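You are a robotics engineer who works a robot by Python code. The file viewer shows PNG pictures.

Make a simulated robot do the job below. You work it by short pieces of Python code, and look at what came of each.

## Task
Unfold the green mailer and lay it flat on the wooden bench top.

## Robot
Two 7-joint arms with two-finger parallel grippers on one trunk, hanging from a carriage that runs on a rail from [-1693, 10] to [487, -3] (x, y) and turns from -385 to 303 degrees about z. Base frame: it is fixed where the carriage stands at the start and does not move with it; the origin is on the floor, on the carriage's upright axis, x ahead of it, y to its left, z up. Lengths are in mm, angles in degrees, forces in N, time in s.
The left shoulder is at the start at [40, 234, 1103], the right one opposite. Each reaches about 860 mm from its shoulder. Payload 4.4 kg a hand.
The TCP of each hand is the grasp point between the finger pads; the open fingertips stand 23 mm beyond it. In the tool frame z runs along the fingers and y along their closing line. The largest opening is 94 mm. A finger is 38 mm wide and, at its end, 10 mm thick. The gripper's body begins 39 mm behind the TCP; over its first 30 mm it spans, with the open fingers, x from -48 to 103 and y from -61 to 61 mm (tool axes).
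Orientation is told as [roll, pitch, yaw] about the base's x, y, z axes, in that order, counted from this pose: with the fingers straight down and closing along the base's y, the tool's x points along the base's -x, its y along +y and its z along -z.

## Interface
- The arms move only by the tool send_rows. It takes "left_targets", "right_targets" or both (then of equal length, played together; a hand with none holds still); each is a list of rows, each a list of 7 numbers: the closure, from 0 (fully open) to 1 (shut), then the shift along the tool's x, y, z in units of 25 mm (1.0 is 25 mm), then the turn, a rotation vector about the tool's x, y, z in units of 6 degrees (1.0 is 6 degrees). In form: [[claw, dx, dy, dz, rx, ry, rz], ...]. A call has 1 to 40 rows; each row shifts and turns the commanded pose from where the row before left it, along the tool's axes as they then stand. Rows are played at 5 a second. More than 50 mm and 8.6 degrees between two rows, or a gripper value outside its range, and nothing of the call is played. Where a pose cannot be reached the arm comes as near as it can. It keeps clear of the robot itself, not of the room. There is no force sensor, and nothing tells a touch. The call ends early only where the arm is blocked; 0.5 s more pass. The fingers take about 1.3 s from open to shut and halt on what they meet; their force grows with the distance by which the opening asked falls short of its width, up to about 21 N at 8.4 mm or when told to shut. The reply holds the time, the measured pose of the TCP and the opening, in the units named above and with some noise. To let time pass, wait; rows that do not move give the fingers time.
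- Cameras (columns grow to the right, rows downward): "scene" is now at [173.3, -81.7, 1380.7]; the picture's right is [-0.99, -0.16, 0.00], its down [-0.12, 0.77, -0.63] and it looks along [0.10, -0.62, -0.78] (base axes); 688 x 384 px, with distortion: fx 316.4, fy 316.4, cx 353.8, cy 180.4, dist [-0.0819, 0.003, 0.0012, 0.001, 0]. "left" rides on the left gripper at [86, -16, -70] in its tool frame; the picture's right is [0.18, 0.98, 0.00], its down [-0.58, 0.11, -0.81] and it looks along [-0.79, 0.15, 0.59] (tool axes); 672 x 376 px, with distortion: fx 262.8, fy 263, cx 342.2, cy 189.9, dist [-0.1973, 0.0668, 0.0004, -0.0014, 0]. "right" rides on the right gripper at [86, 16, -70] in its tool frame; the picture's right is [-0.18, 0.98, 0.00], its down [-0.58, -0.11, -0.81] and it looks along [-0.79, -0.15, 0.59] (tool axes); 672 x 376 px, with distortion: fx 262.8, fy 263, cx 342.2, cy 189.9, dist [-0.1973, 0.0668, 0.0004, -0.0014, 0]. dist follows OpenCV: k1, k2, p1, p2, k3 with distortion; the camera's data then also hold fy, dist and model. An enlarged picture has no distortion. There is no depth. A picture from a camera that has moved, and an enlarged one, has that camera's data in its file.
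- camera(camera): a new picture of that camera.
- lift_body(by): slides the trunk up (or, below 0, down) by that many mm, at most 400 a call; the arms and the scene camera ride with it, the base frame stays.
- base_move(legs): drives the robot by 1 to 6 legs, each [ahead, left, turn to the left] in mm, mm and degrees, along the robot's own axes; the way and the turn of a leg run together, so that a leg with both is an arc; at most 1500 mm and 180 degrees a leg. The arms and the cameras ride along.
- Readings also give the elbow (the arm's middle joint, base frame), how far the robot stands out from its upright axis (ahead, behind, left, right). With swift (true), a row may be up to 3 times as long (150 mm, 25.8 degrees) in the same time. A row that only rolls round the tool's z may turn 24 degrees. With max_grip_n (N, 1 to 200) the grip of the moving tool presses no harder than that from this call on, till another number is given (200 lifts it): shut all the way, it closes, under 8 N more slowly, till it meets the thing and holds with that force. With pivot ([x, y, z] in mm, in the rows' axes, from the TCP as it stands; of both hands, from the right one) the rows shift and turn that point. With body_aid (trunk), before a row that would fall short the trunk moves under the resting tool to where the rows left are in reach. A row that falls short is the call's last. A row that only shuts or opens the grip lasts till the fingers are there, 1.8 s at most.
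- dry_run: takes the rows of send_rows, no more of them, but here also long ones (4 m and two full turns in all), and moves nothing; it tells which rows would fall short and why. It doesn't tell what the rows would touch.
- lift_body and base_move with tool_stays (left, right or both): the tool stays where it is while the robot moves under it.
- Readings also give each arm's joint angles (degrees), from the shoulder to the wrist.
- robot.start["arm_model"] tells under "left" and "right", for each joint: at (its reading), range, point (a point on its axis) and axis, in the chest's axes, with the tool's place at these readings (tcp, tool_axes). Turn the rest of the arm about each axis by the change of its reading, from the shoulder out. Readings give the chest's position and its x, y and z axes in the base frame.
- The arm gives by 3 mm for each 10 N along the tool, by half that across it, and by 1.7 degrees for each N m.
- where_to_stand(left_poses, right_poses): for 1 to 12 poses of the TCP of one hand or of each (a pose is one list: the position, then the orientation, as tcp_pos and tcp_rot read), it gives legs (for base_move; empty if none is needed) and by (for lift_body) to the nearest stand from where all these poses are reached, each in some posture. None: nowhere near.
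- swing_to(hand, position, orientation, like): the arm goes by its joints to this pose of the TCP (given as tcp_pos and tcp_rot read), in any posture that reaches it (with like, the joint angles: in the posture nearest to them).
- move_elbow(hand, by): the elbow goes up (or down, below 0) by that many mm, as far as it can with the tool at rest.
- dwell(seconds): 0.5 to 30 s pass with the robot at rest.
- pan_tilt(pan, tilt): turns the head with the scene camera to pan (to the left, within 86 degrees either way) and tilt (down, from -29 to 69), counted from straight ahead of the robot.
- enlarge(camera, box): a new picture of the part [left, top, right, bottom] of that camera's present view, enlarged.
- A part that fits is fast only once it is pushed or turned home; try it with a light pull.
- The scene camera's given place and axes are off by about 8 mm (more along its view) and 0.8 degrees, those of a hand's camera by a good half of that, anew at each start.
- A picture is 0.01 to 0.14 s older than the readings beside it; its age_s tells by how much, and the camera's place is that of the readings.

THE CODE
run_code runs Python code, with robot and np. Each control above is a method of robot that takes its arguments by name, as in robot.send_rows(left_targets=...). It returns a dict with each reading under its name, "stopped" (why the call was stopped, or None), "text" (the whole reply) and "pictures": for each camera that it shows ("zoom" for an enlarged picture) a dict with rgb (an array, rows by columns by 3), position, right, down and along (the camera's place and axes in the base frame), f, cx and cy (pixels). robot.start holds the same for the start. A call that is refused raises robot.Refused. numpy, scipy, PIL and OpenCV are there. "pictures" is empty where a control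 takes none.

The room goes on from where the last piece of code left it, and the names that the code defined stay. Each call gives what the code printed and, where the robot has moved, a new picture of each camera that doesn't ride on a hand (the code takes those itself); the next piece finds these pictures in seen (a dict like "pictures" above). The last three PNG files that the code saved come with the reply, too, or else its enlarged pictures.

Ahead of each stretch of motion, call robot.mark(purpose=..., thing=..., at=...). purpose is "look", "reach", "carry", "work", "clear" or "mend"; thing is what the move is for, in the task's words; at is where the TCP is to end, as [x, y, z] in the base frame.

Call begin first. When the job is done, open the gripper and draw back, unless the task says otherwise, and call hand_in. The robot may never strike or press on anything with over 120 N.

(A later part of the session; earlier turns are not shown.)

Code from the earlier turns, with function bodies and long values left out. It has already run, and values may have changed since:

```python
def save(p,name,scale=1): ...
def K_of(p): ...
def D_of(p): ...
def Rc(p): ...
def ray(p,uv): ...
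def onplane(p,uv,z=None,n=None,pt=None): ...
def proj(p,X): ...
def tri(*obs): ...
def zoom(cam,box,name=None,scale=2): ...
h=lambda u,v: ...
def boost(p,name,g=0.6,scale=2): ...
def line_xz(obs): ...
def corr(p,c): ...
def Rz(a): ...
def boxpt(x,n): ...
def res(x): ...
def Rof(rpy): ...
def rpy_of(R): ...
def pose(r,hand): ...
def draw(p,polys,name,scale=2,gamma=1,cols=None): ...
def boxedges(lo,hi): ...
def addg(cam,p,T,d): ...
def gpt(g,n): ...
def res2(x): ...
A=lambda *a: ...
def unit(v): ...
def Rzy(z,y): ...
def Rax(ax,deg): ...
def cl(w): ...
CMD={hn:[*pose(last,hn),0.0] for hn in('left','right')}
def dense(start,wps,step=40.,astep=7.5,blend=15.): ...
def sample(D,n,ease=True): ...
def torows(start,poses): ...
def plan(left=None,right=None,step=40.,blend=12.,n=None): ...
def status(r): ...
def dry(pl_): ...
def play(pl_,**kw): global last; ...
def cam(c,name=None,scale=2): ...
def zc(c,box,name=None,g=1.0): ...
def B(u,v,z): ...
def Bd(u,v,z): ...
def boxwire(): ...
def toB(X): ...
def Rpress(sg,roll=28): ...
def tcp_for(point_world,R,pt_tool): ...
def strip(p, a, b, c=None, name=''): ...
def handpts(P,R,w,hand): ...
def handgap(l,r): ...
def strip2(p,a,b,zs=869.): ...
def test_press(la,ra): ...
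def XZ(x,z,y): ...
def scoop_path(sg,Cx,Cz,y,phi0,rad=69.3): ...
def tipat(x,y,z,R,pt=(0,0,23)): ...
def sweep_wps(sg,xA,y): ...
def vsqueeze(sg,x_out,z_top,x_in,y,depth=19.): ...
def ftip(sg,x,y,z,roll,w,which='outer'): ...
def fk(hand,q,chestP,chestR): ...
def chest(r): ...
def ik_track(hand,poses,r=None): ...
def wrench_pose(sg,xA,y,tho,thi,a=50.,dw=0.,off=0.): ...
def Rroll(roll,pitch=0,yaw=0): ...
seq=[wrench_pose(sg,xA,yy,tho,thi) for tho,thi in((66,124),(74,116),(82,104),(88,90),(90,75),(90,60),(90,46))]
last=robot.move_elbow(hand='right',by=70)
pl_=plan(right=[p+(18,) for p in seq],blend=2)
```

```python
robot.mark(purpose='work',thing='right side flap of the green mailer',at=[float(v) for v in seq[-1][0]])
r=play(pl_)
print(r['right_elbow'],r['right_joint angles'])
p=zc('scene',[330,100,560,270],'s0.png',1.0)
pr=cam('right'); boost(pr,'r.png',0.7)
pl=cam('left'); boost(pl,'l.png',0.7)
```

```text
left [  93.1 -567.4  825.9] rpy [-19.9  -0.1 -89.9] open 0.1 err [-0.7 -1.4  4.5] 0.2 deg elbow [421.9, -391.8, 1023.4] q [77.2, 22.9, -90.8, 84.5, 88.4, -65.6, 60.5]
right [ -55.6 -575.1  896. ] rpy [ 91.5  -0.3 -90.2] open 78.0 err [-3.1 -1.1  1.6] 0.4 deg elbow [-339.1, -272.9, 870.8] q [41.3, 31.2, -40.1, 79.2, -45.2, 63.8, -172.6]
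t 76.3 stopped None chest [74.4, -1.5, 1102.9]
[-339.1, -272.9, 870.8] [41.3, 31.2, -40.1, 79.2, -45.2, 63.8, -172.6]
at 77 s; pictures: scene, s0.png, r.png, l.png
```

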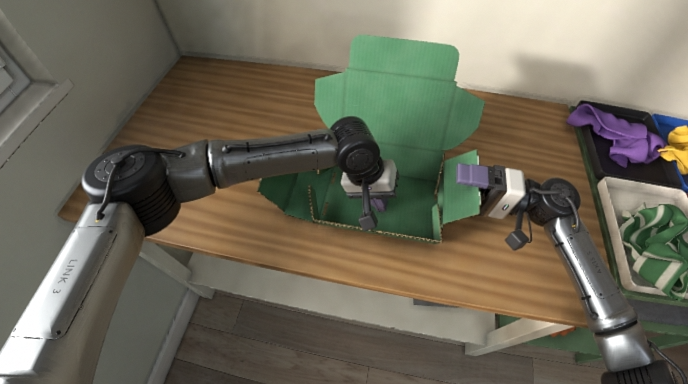

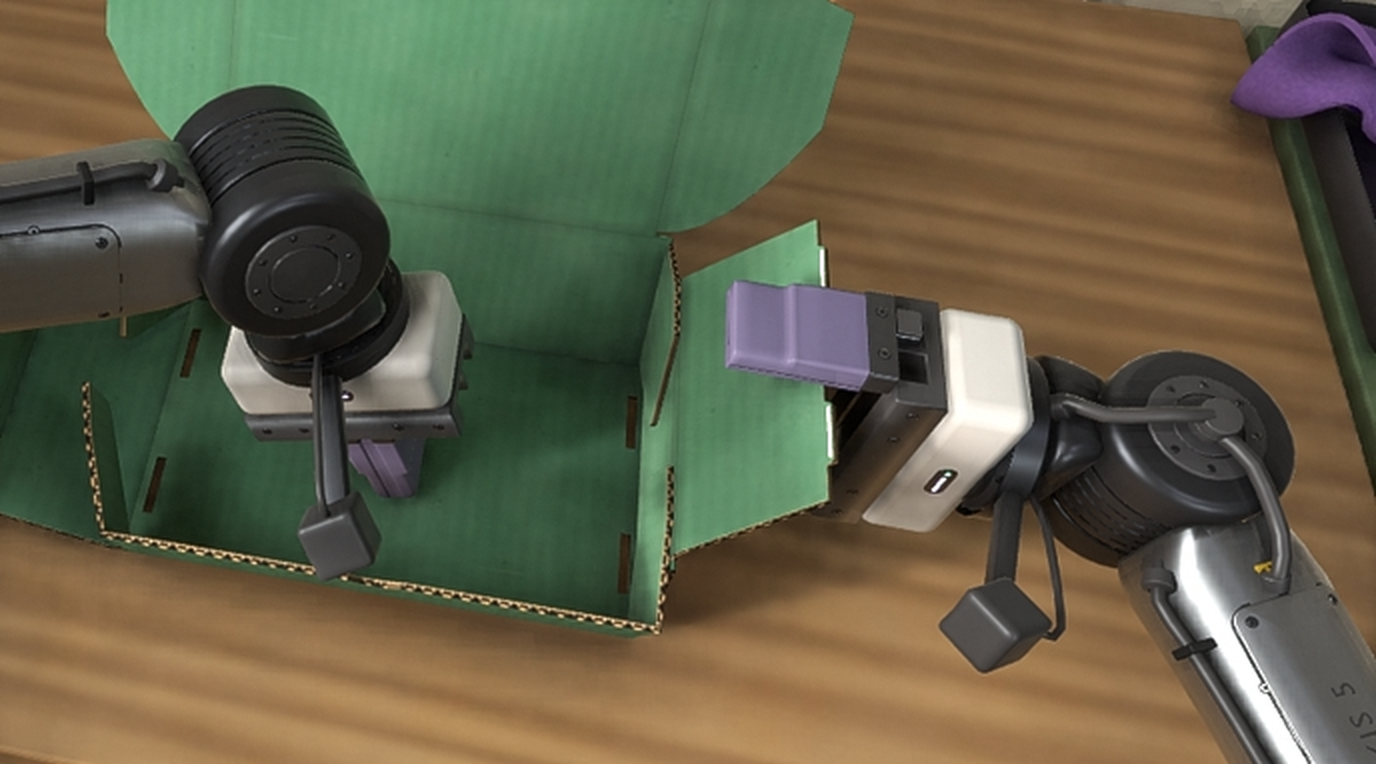

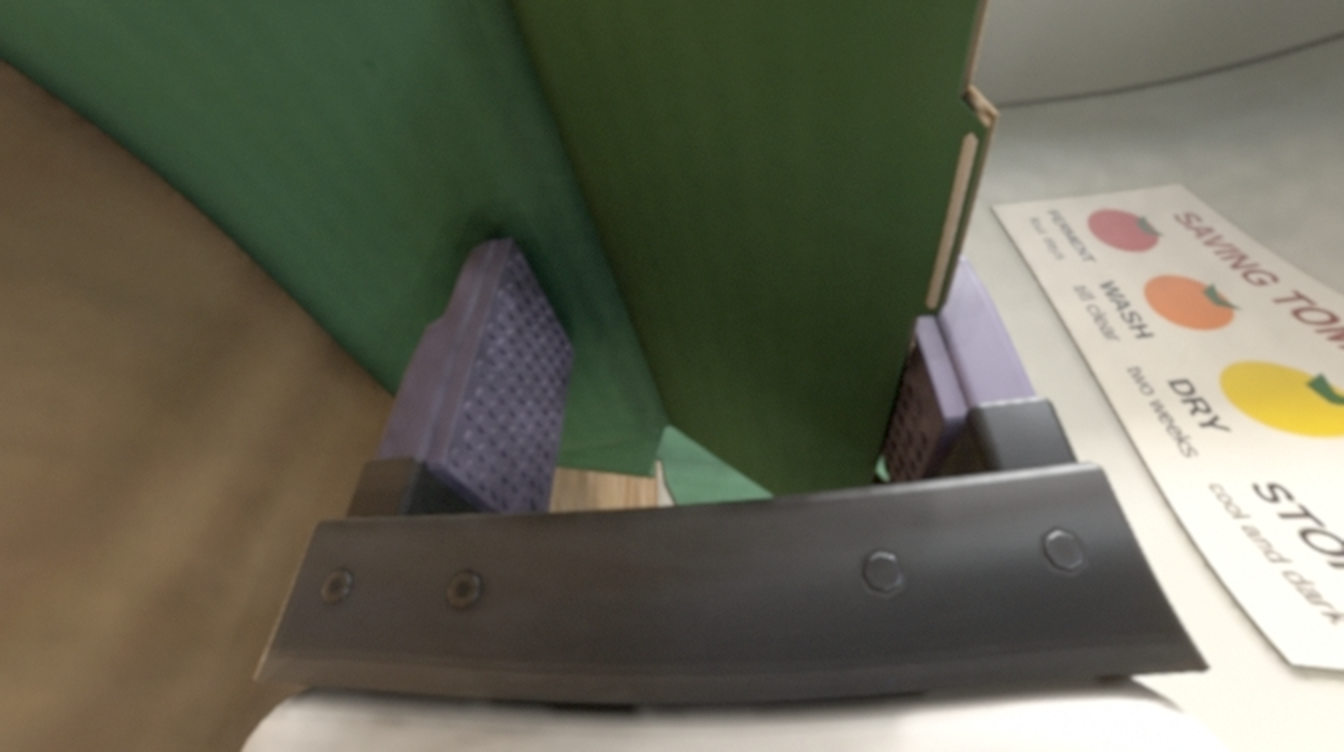

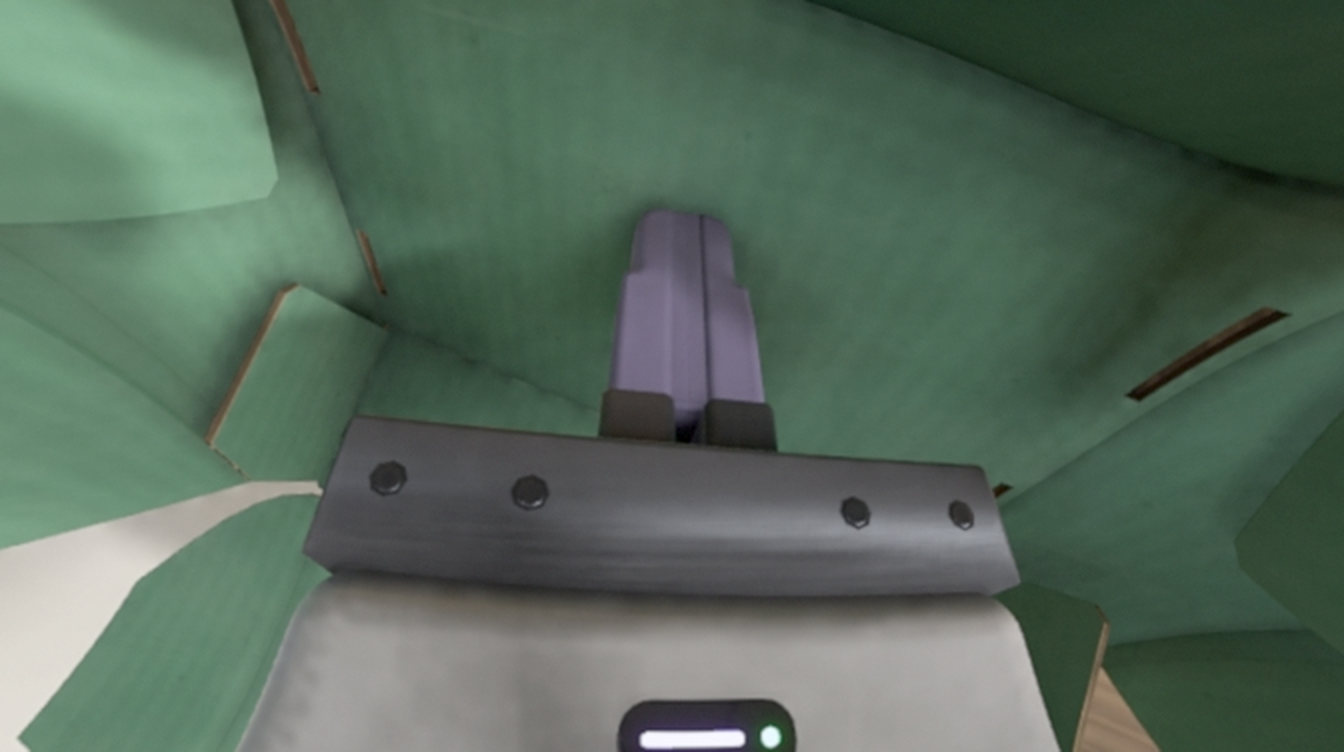

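```python
ps=p
for nm,uv in dict(C=(668,425),Bq=(655,472),o1=(560,467)).items():
    print(nm,np.round(onplane(pr,h(*uv),n=A(0,1,0),pt=A(0,-647,0)),1))
for nm,uv,y in (('edge far',(817,221),-646),('edge near',(827,505),-502),('knee near',(675,556),-502),('far',(683,277),-646)):
    print(nm,np.round(onplane(ps,uv,n=A(0,1,0),pt=A(0,y,0)),1))
z=zc('right',[200,100,460,280],'rz.png',0.6)
```

```text
C [ -21.5 -647.   876.9]
Bq [ -38.6 -647.   872.5]
o1 [ -33.4 -647.   839.6]
edge far [-437.8 -646.   862. ]
edge near [-632.8 -502.   553.8]
knee near [-708.5 -502.   171.9]
far [-404.7 -646.   739.1]
at 77 s; pictures: rz.png
```

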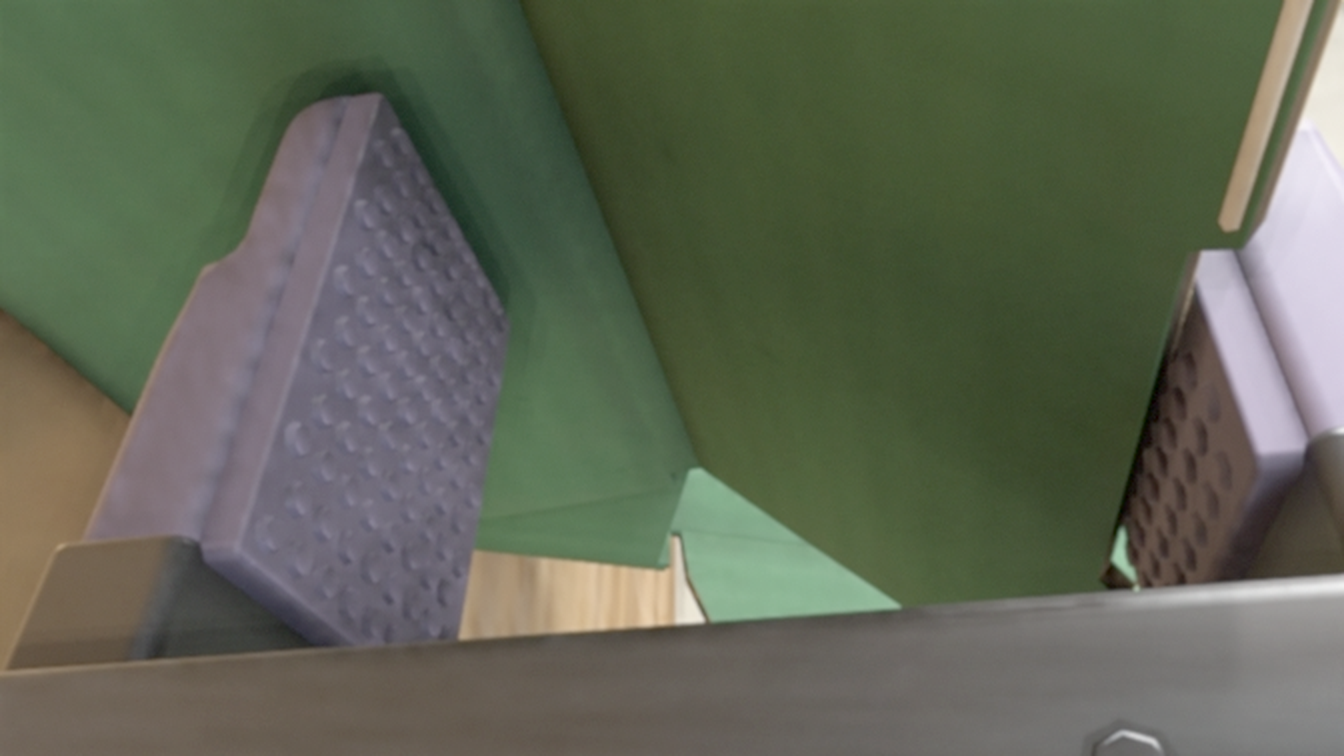

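```python
for nm,uv,y in (('edge far',(817,221),-646),('edge near',(827,505),-502),('knee near',(675,556),-502),('far',(683,277),-646)):
    print(nm,np.round(onplane(ps,h(*uv),n=A(0,1,0),pt=A(0,y,0)),1))
for nm,uv in dict(C=(697,467),Bq=(688,470),b2=(678,485),o1=(480,518),inner=(900,607)).items():
    print(nm,np.round(onplane(z,h(*uv),n=A(0,1,0),pt=A(0,-647,0)),1))
print(line_xz([(z,h(697,467)),(z,h(520,0)),(ps,h(675,556))]))
print(line_xz([(z,h(1105,578)),(z,h(1195,255)),(ps,h(817,221)),(ps,h(827,505))]))
```

```text
edge far [ -70.8 -646.   928.2]
edge near [ -68.  -502.   937.7]
knee near [ -27.4 -502.   880.1]
far [ -26.6 -646.   878.5]
C [ -22.1 -647.   877.4]
Bq [ -22.5 -647.   875.9]
b2 [ -25.3 -647.   874.1]
o1 [ -27.4 -647.   838.7]
inner [ -51.1 -647.   908.8]
(array([-27.5, 879.3]), array([ 0.1, -0.1, -0. ]))
(array([-70.8, 928.7]), array([-0. ,  0. , -0.2,  0.2]))
at 77 s; pictures: none, as the robot has not moved
```

```python
z1=zc('scene',[415,190,475,250],'z1.png',0.8)
z2=zc('right',[290,180,390,250],'z2.png',0.6)
```

```text
at 77 s; pictures: z1.png, z2.png
```

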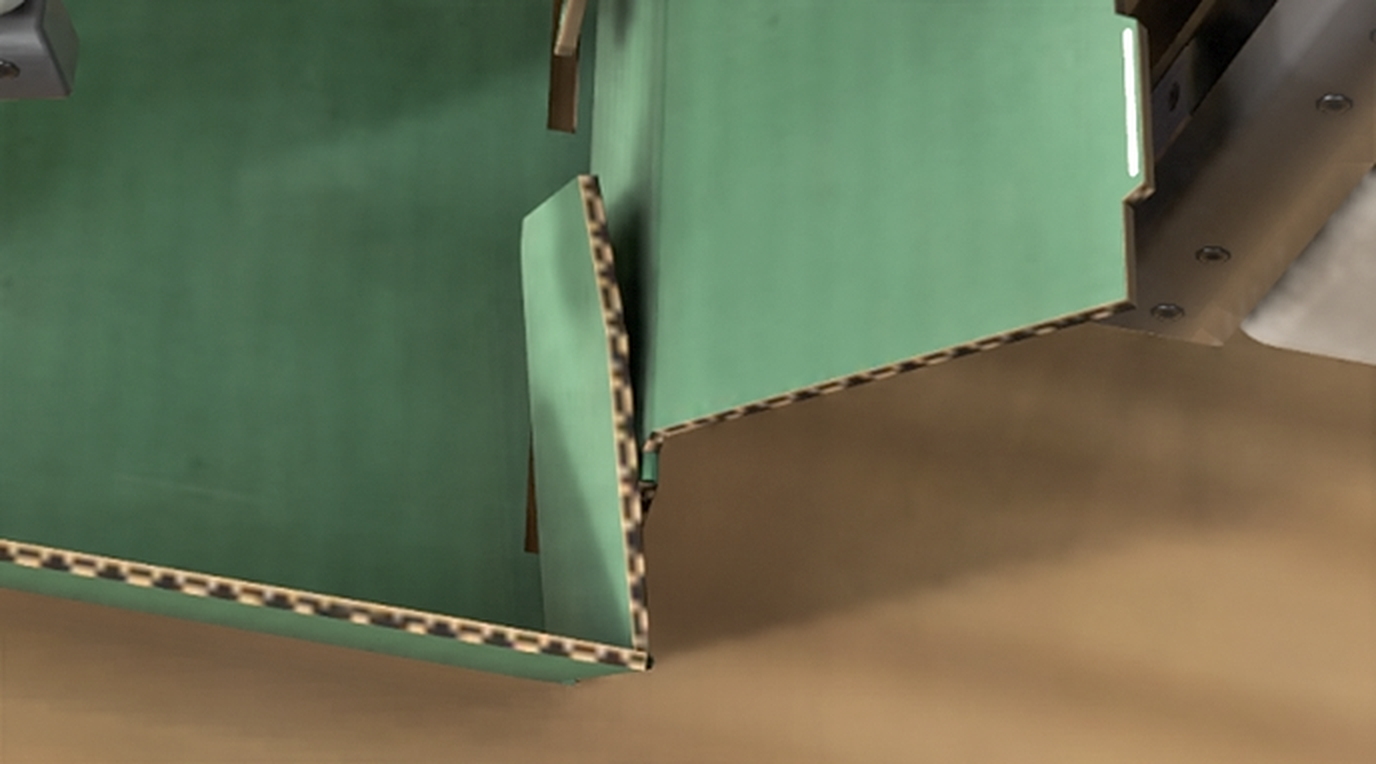

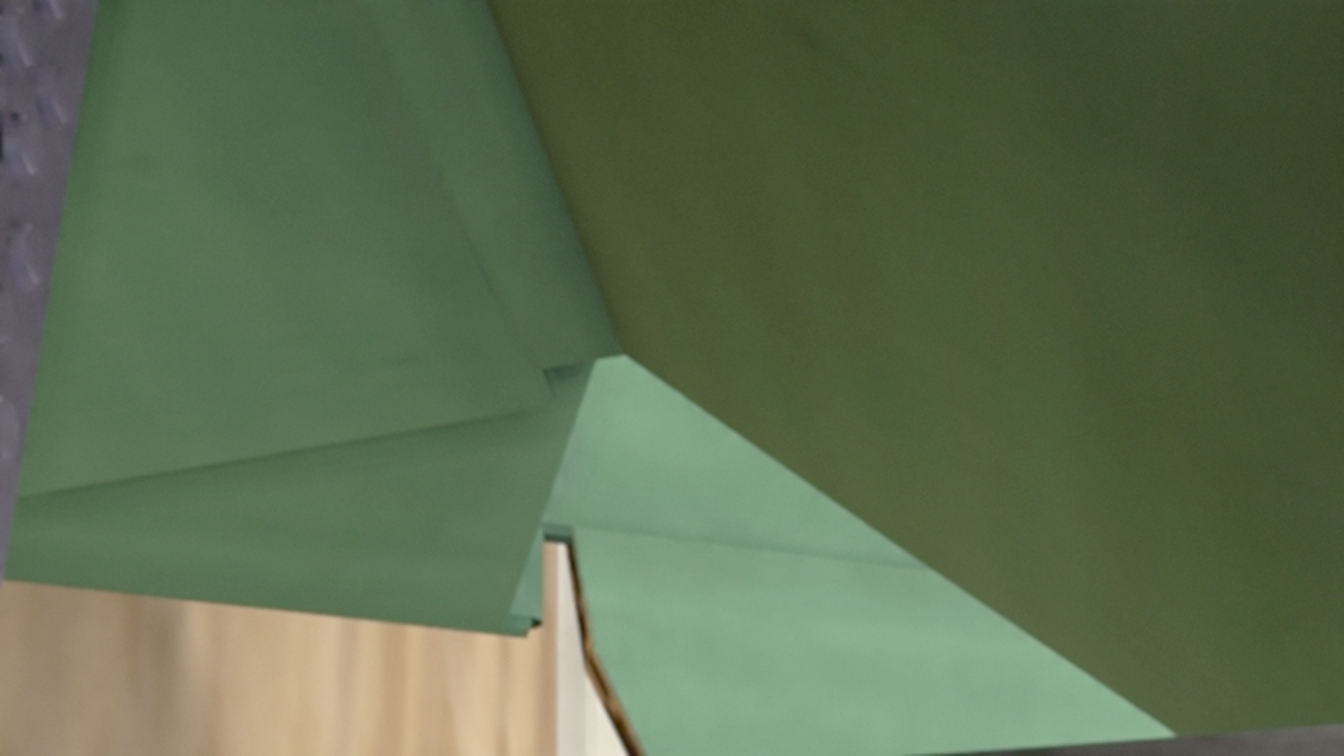

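```python
for y in (-643,-645,-647):
    a=onplane(z2,h(545,370),n=A(0,1,0),pt=A(0,y,0)); b=onplane(z2,h(625,355),n=A(0,1,0),pt=A(0,y,0)); c=onplane(z2,h(1170,735),n=A(0,1,0),pt=A(0,y,0))
    o1=onplane(z2,h(20,497),n=A(0,1,0),pt=A(0,y-3,0)); o2=onplane(z2,h(550,405),n=A(0,1,0),pt=A(0,y-3,0))
    ang=lambda u,v:round(np.degrees(np.arctan2(v[2]-u[2],-(v[0]-u[0]))),1)
    print(y,np.round(a,1),np.round(b,1),'outer',ang(o1,o2),'strip',ang(a,b),'inner',ang(b,c), np.round(o2,1))
```

```text
-643 [ -25.4 -643.   873.8] [ -25.  -643.   878.9] outer 94.0 strip 94.8 inner 46.8 [ -26.1 -646.   873.5]
-645 [ -24.1 -645.   873.4] [ -23.7 -645.   878.5] outer 94.0 strip 94.8 inner 46.8 [ -24.9 -648.   873.1]
-647 [ -22.9 -647.   872.9] [ -22.5 -647.   878.1] outer 94.0 strip 94.8 inner 46.8 [ -23.7 -650.   872.6]
at 77 s; pictures: none, as the robot has not moved
```

```python
W=[ftip(-1,-38,-574,930,78,92,'inner')+(20,),ftip(-1,-42,-574,915,55,94,'inner')+(25,),ftip(-1,-50,-574,903,30,94,'inner')+(25,)]
pl_=plan(right=W,blend=8)
dry(pl_)
for P,R,c in pl_['right']: print(np.round(P),round(np.degrees(np.arctan2(R[0,2],-R[2,2]))),round(c,2), round(handgap(CMD['left'],(P,R,c))))
robot.mark(purpose='work',thing='right side flap of the green mailer',at=[float(v) for v in W[-1][0]])
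r=play(pl_)
z1=zc('scene',[400,130,520,250],'z1.png',0.8)
pr=cam('right'); boost(pr,'r.png',0.7)
```

```text
DRY 10 rows: every row is in reach
[ -57. -574.  893.] 88 0.24 101
[ -66. -574.  891.] 81 0.09 112
[ -73. -574.  890.] 74 0.02 114
[ -78. -574.  890.] 68 0.01 113
[ -83. -574.  890.] 61 0.01 111
[ -88. -574.  890.] 54 0.0 110
[ -92. -574.  893.] 47 0.0 109
[ -96. -574.  895.] 40 0.0 110
[-100. -574.  898.] 33 0.0 110
[-102. -574.  899.] 30 0.0 111
left [  93.1 -567.4  825.9] rpy [-20.   -0.1 -89.9] open 0.1 err [-0.7 -1.4  4.5] 0.1 deg elbow [422.5, -392.8, 1024.3] q [77.2, 22.8, -90.8, 84.5, 88.4, -65.5, 60.5]
right [-103.8 -575.9  899.2] rpy [ 29.8  -0.4 -90.3] open 92.1 err [-1.6 -1.9 -0.2] 0.5 deg elbow [-386.3, -319.0, 1002.0] q [67.8, 41.0, -66.2, 90.0, -85.3, 77.4, -136.9]
t 79.0 stopped None chest [74.7, -1.5, 1102.9]
at 79 s; pictures: scene, z1.png, r.png
```

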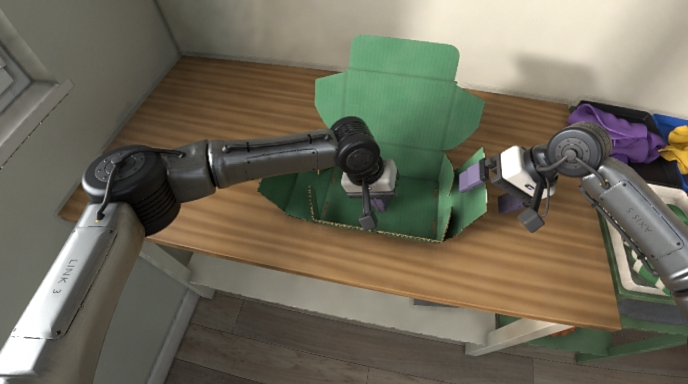

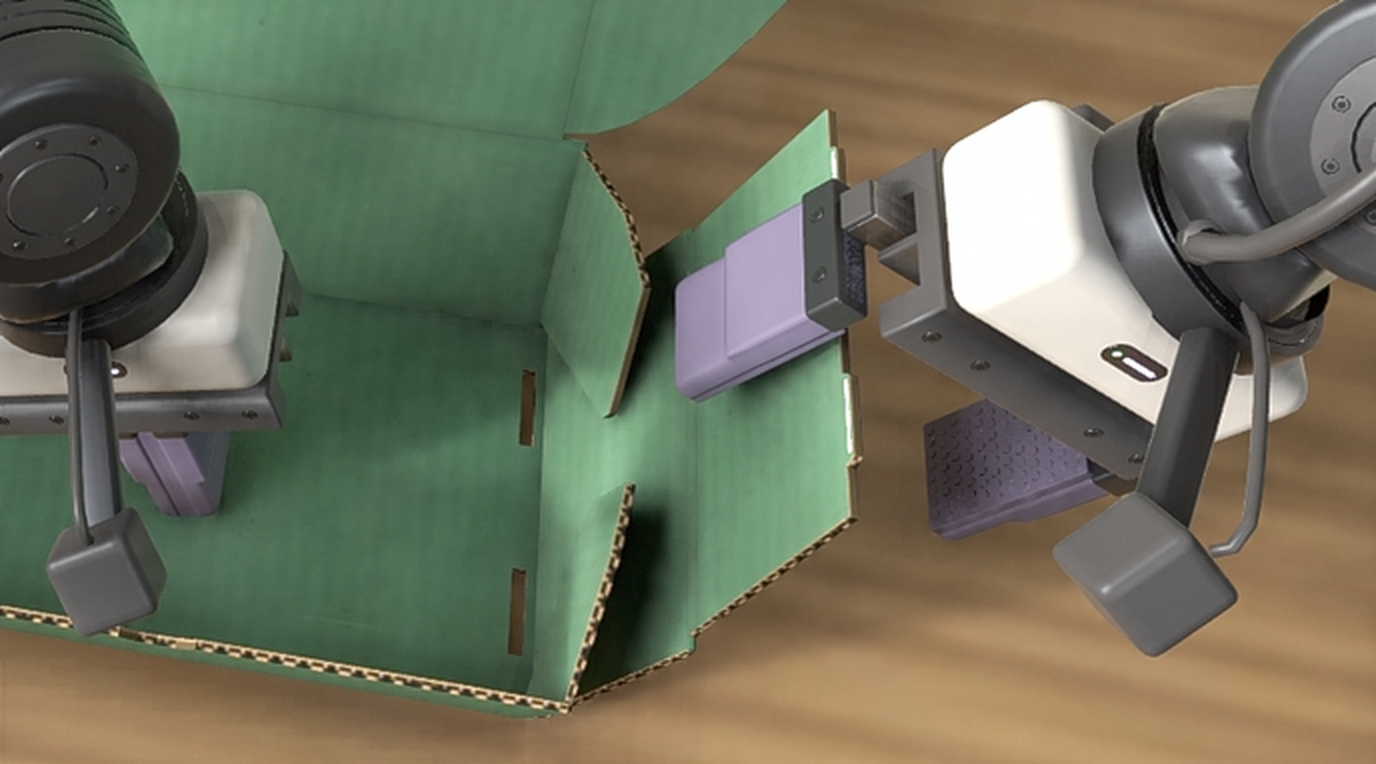

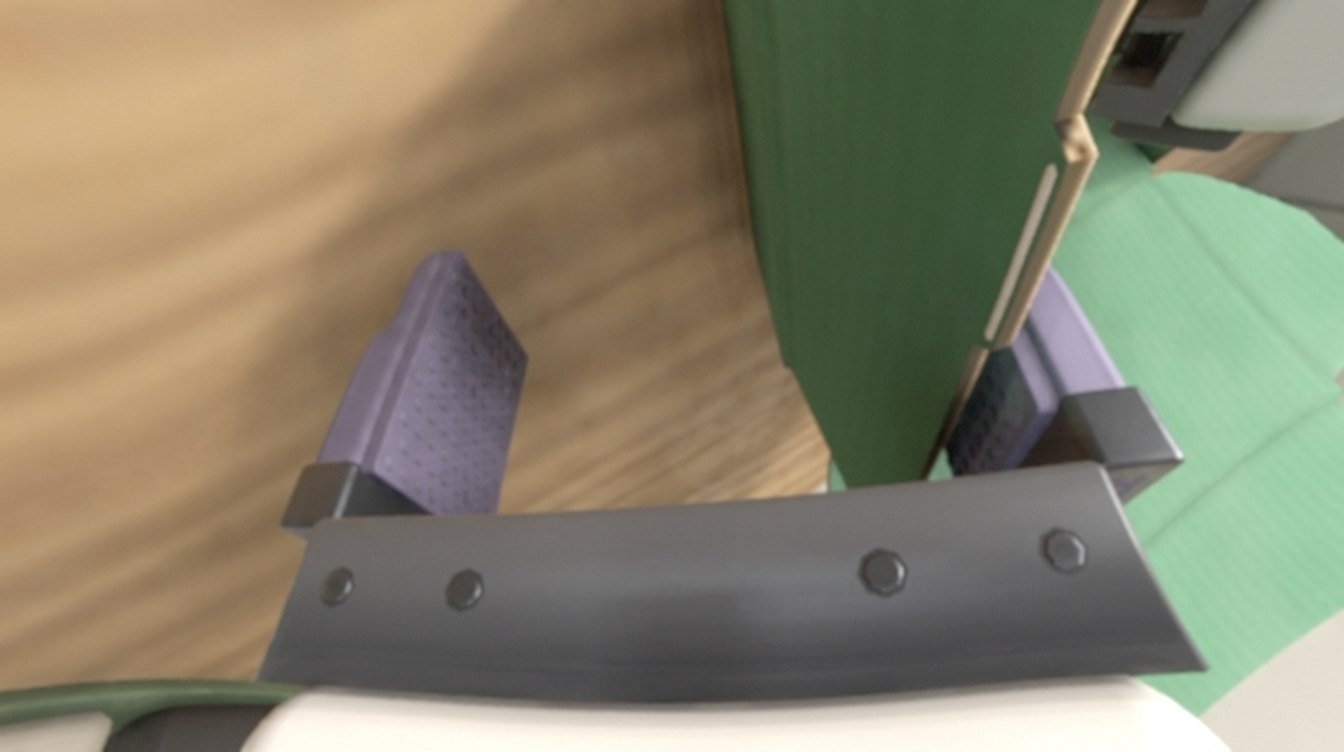

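```python
ang=lambda u,v,sg=-1:round(float(np.degrees(np.arctan2(v[-1]-u[-1],sg*(v[0]-u[0])))),1)
e=line_xz([(z1,h(830,110)),(z1,h(855,518)),(pr,h(930,478)),(pr,h(980,352))]); print('edge',e)
k=line_xz([(z1,h(695,228)),(z1,h(696,650)),(pr,h(790,367))]); print('knee',k)
for nm,uv,y in (('A',(535,712),-501),('B',(696,650),-501),('C',(697,634),-503),('E',(855,518),-503),('Bf',(695,228),-648),('Ef',(830,110),-646)):
    print(nm,np.round(onplane(z1,h(*uv),n=A(0,1,0),pt=A(0,y,0)),1))
print(ang(A(-27.5,801),k[0]),ang(k[0],e[0]))
z2=zc('scene',[435,195,495,245],'z2.png',0.8)
```

```text
edge (array([-78.3, 937.8]), array([-0.8,  0.8, -0.4,  0.4]))
knee (array([-59.3, 866.6]), array([-0.4,  0.4,  0. ]))
A [ -28.2 -501.   804.7]
B [ -60.5 -501.   863.7]
C [ -59.2 -503.   869.5]
E [ -77.  -503.   943.9]
Bf [ -58.5 -648.   868.3]
Ef [ -79.1 -646.   933.5]
64.1 75.1
at 79 s; pictures: z2.png
```

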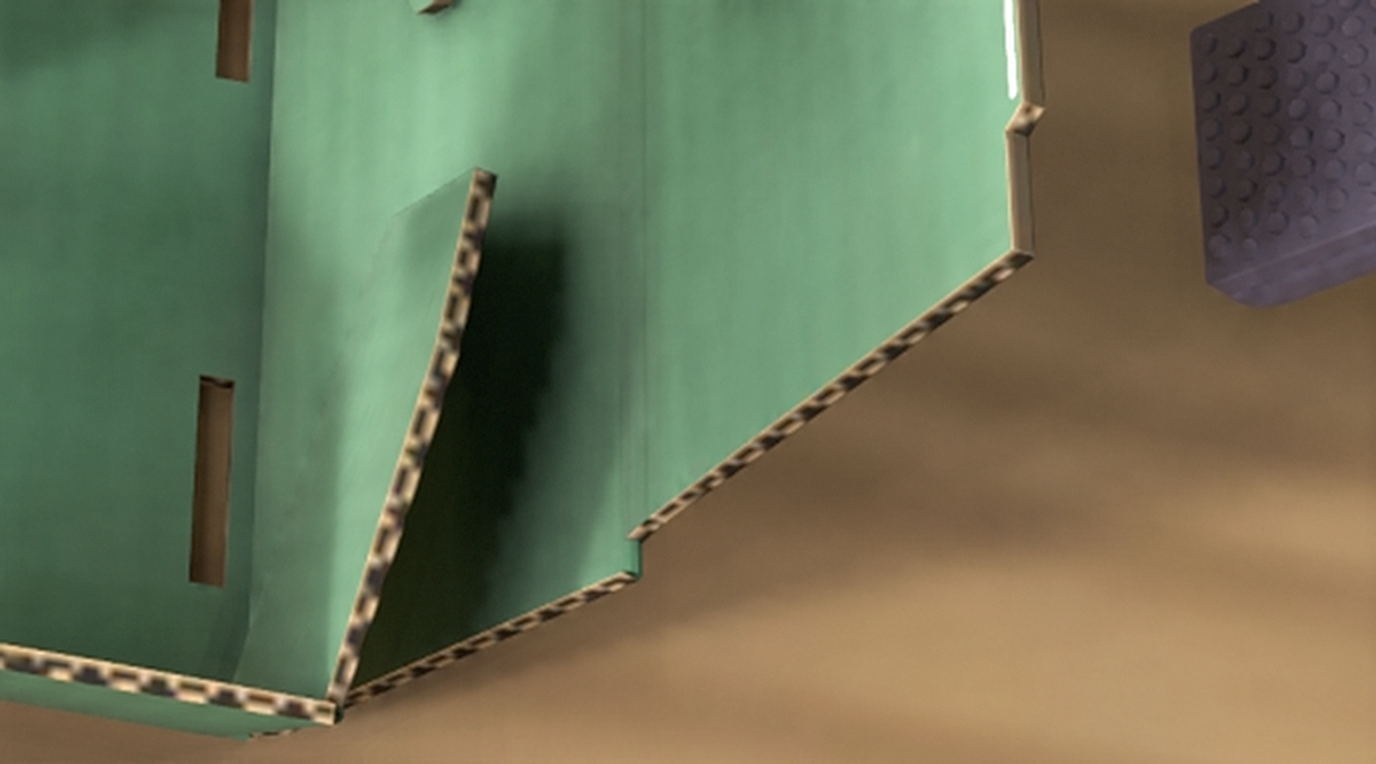

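```python
from PIL import Image
def crop(p,box,name,s=6,g=0.8):
    im=p['rgb'][box[1]:box[3],box[0]:box[2]].astype(float)/255
    Image.fromarray((255*im**g).astype(np.uint8)).resize(((box[2]-box[0])*s,(box[3]-box[1])*s),Image.BICUBIC).save(name)
crop(z2,(270,220,390,320),'c1.png',10)
z3=zc('right',[360,140,450,210],'z3.png',0.6)
z4=zc('scene',[440,150,490,190],'z4.png',0.8)
```

```text
at 79 s; pictures: c1.png, z3.png, z4.png
```

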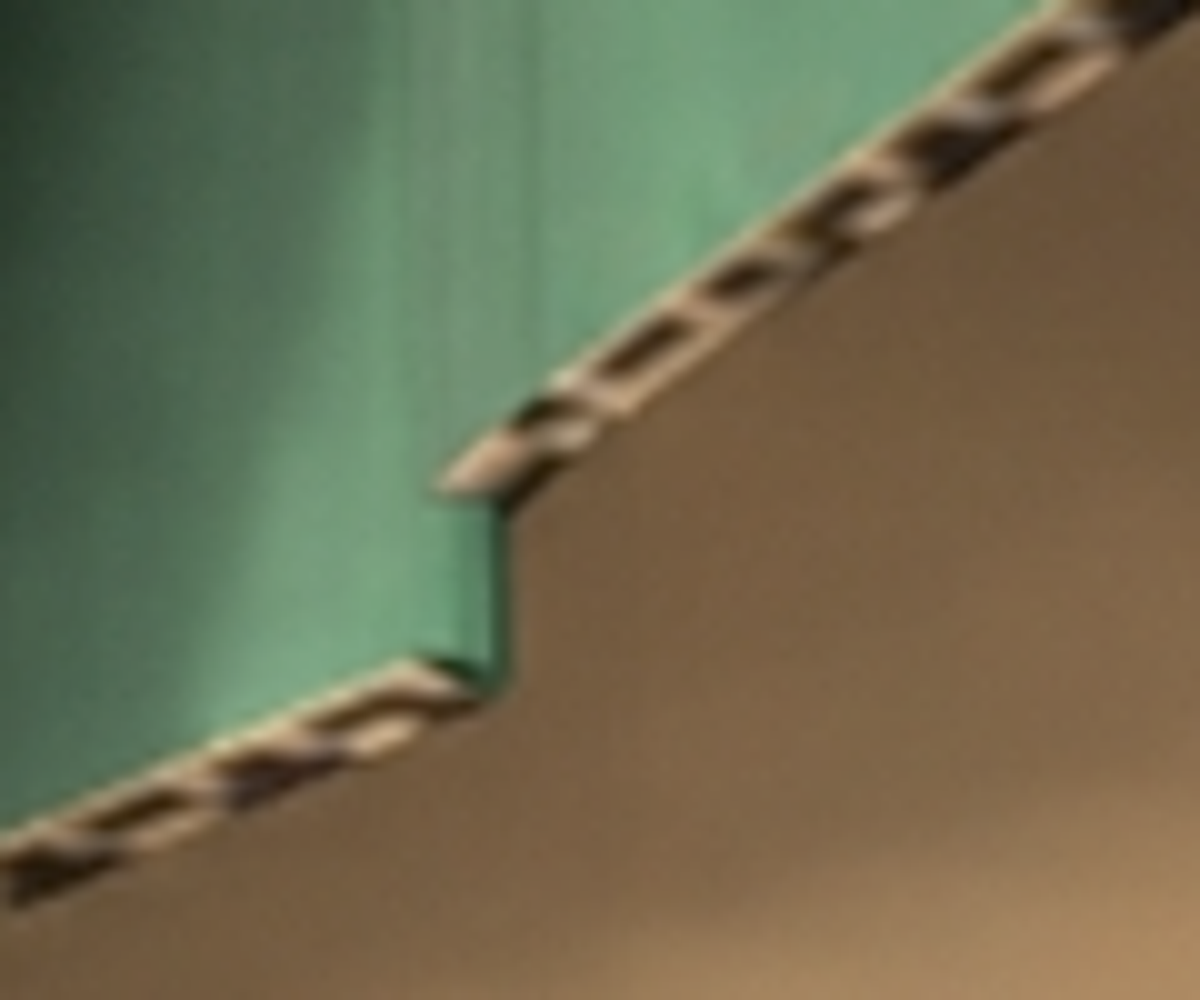

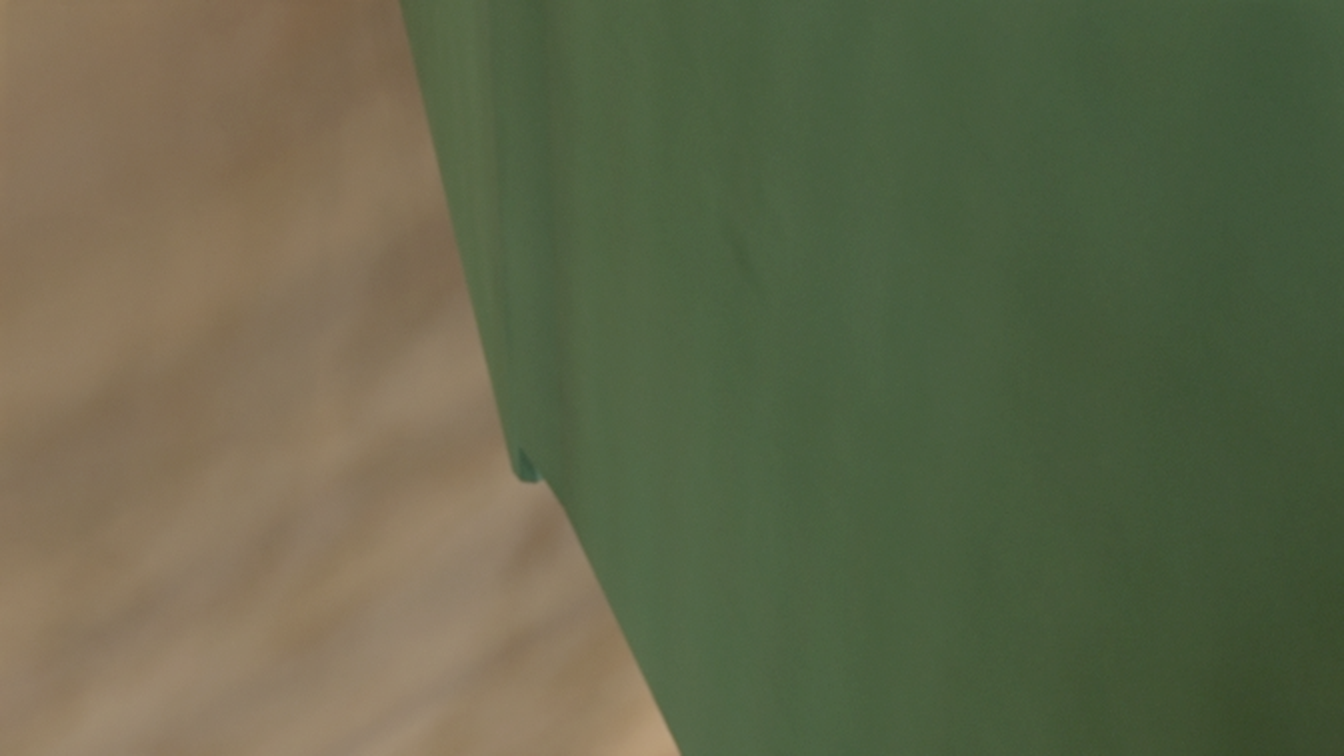

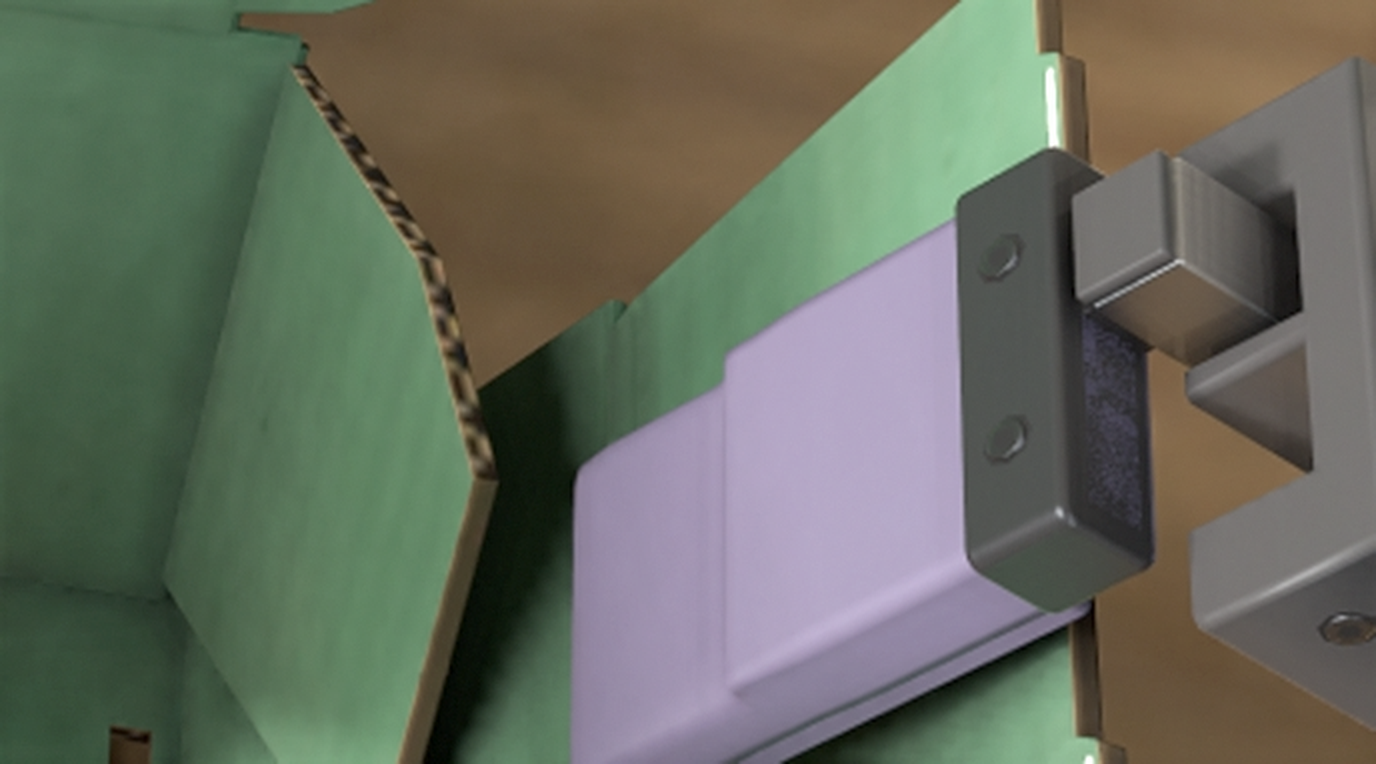

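```python
W=[ftip(-1,-63,-574,897,16,94,'inner')+(25,),ftip(-1,-86,-574,886,4,94,'inner')+(28,),ftip(-1,-108,-574,865,-4,94,'inner')+(28,),
   ftip(-1,-123,-574,835,-7,94,'inner')+(26,),ftip(-1,-128,-574,810,-8,94,'inner')+(16,),ftip(-1,-128.5,-574,801,-8,94,'inner')+(6,)]
pl_=plan(right=W,blend=6)
dry(pl_)
for P,R,c in pl_['right']: print(np.round(P),round(np.degrees(np.arctan2(R[0,2],-R[2,2]))),round(c,2), round(handgap(CMD['left'],(P,R,c))))
robot.mark(purpose='work',thing='right side flap of the green mailer',at=[float(v) for v in W[-1][0]])
r=play(pl_)
robot.dwell(seconds=5)
z1=zc('scene',[380,110,600,290],'z1.png',0.8)
pr=cam('right'); boost(pr,'r.png',0.7)
```

```text
DRY 10 rows: every row is in reach
[-105. -574.  901.] 26 0.0 113
[-112. -574.  905.] 19 0.0 118
[-122. -574.  906.] 12 0.0 127
[-134. -574.  905.] 4 0.0 140
[-150. -574.  893.] -3 0.0 154
[-163. -574.  872.] -6 0.0 161
[-169. -574.  854.] -7 0.0 164
[-171. -574.  839.] -8 0.0 166
[-172. -574.  833.] -8 0.0 167
[-172. -574.  830.] -8 0.0 167
left [  93.1 -567.4  825.9] rpy [-20.   -0.1 -89.9] open 0.1 err [-0.7 -1.4  4.5] 0.1 deg elbow [422.5, -392.8, 1024.3] q [77.2, 22.8, -90.8, 84.5, 88.4, -65.5, 60.5]
right [-171.8 -574.8  832.6] rpy [ -7.6  -0.2 -90.2] open 92.1 err [ 0.  -0.8  2.3] 0.5 deg elbow [-370.9, -335.4, 1019.1] q [73.8, 38.9, -83.0, 88.5, -107.7, 92.0, -131.1]
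t 81.2 stopped None chest [74.6, -1.5, 1103.1]
at 86 s; pictures: scene, z1.png, r.png
```

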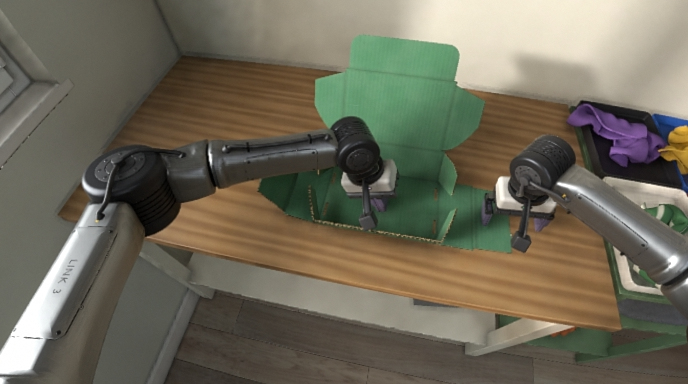

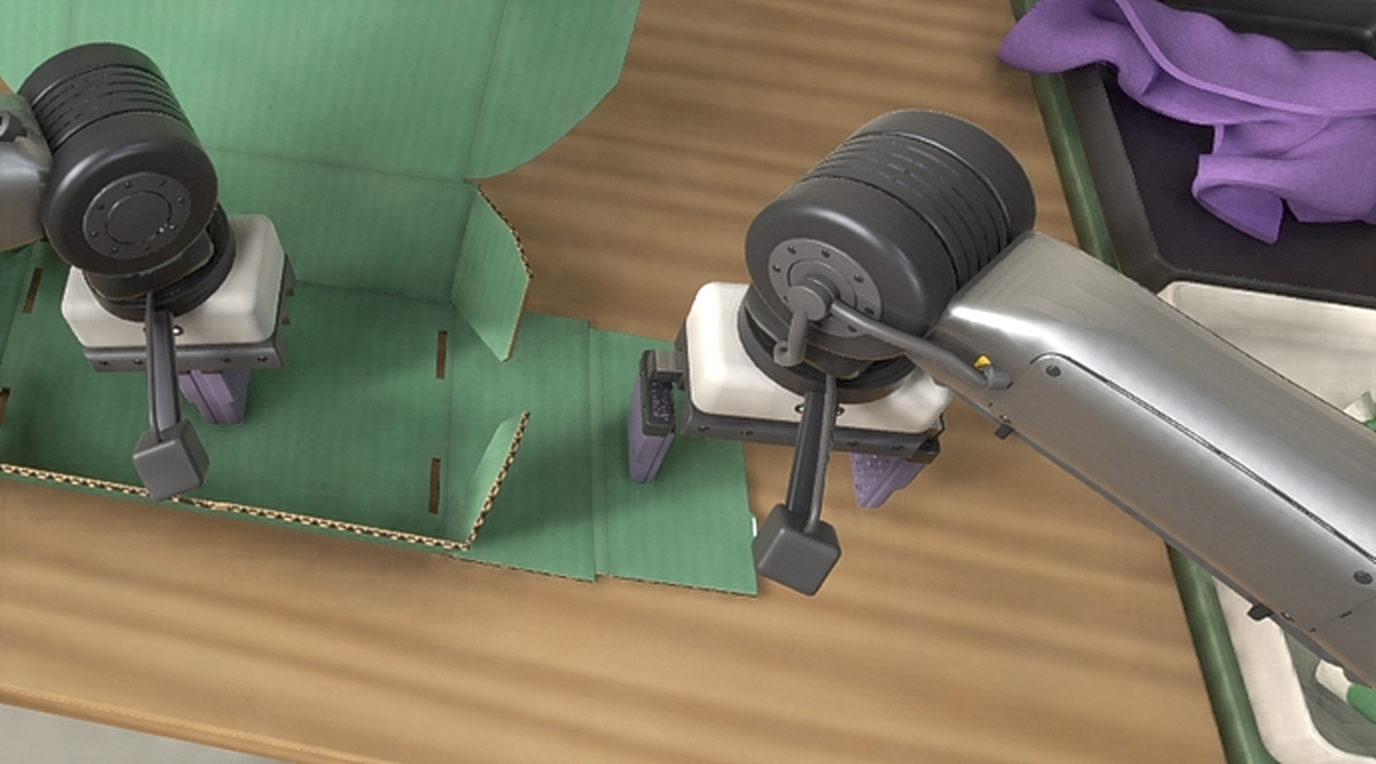

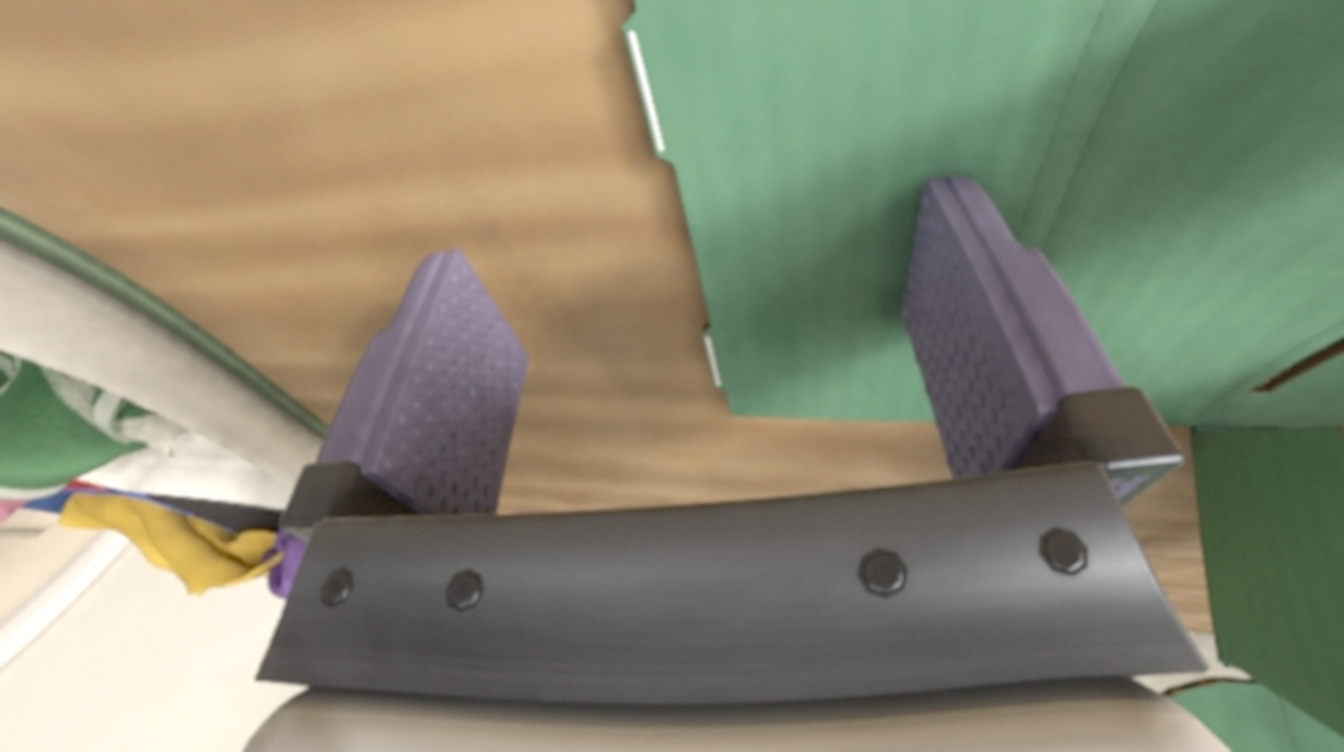

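```python
for nm,uv in dict(fl_back=(450,303),fl_front=(440,555),flapB_n=(595,580),flapE_n=(757,595),flapB_f=(589,323)).items():
    print(nm,np.round(onplane(z1,h(*uv),802),1))
# wall top corners
for nm,uv in dict(backtop=(480,185),fronttop=(467,547)).items():
    print(nm,np.round(onplane(z1,h(*uv),866),1))
nb=A(0,np.cos(np.radians(20)),np.sin(np.radians(20)))
for uv in [(470,181),(520,168),(570,133),(617,85),(640,0)]:
    q=onplane(z1,h(*uv),n=nb,pt=A(0,-649,802)); print(uv,np.round(q,1),'s',round(np.hypot(q[1]+649,q[2]-802),1))
s=cam('scene')
for uv in [(352,40),(455,43),(458,87),(484,101),(480,128),(314,82),(344,73)]:
    q=onplane(s,uv,n=nb,pt=A(0,-649,802)); print(uv,np.round(q,1),'s',round(np.hypot(q[1]+649,q[2]-802),1))
```

```text
fl_back [ -23.9 -647.7  802. ]
fl_front [ -26.  -499.4  802. ]
flapB_n [ -98.8 -500.7  802. ]
flapE_n [-173.6 -507.7  802. ]
flapB_f [ -98.  -648.7  802. ]
backtop [ -24.1 -678.8  866. ]
fronttop [ -25.4 -475.9  866. ]
(470, 181) [ -17.7 -674.7  872.7] s 75.2
(520, 168) [ -40.  -678.6  883.4] s 86.6
(570, 133) [ -58.4 -686.5  905. ] s 109.6
(617, 85) [ -72.8 -696.2  931.6] s 137.9
(640, 0) [ -70.7 -710.8  971.7] s 180.6
(352, 40) [ 184.3 -741.7 1056.6] s 270.9
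(455, 43) [   6.8 -746.7 1070.3] s 285.6
(458, 87) [ -15.7 -721.1 1000. ] s 210.8
(484, 101) [ -68.1 -714.5  982.1] s 191.6
(480, 128) [ -75.9 -696.   931.1] s 137.3
(314, 82) [ 254.8 -712.4  976.3] s 185.5
(344, 73) [ 196.  -720.8  999.2] s 209.9
at 86 s; pictures: none, as the robot has not moved
```

```python
from matplotlib.path import Path as MPath
```

```text
Traceback (most recent call last):
  File "code79", line 2, in <module>
    from matplotlib.path import Path as MPath
ModuleNotFoundError: No module named 'matplotlib'
at 86 s; pictures: none, as the robot has not moved
```

```python
for lean in (22,25,28):
    nb=A(0,np.cos(np.radians(lean)),np.sin(np.radians(lean))); print('lean',lean)
    o=[]
    for uv in [(480,185),(470,181),(520,168),(570,133),(617,85)]:
        q=onplane(z1,h(*uv),n=nb,pt=A(0,-648.5,802)); o.append((round(q[0]),round(np.hypot(q[1]+648.5,q[2]-802))))
    for uv in [(352,40),(455,43),(458,87),(484,101),(480,128),(314,82),(344,73)]:
        q=onplane(s,uv,n=nb,pt=A(0,-648.5,802)); o.append((round(q[0]),round(np.hypot(q[1]+648.5,q[2]-802))))
    print(o)
zz=zc('scene',[290,20,510,140],'z2.png',0.9)
```

```text
lean 22
[(-23, 73), (-18, 74), (-40, 86), (-59, 108), (-74, 136), (186, 269), (6, 284), (-17, 209), (-70, 190), (-77, 136), (257, 184), (197, 208)]
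lean 25
[(-24, 71), (-19, 72), (-41, 84), (-61, 106), (-76, 134), (188, 267), (4, 282), (-19, 206), (-72, 187), (-79, 133), (259, 181), (200, 205)]
lean 28
[(-25, 69), (-19, 71), (-42, 82), (-62, 104), (-77, 131), (191, 266), (2, 281), (-20, 204), (-74, 185), (-81, 131), (262, 179), (202, 203)]
at 86 s; pictures: z2.png
```

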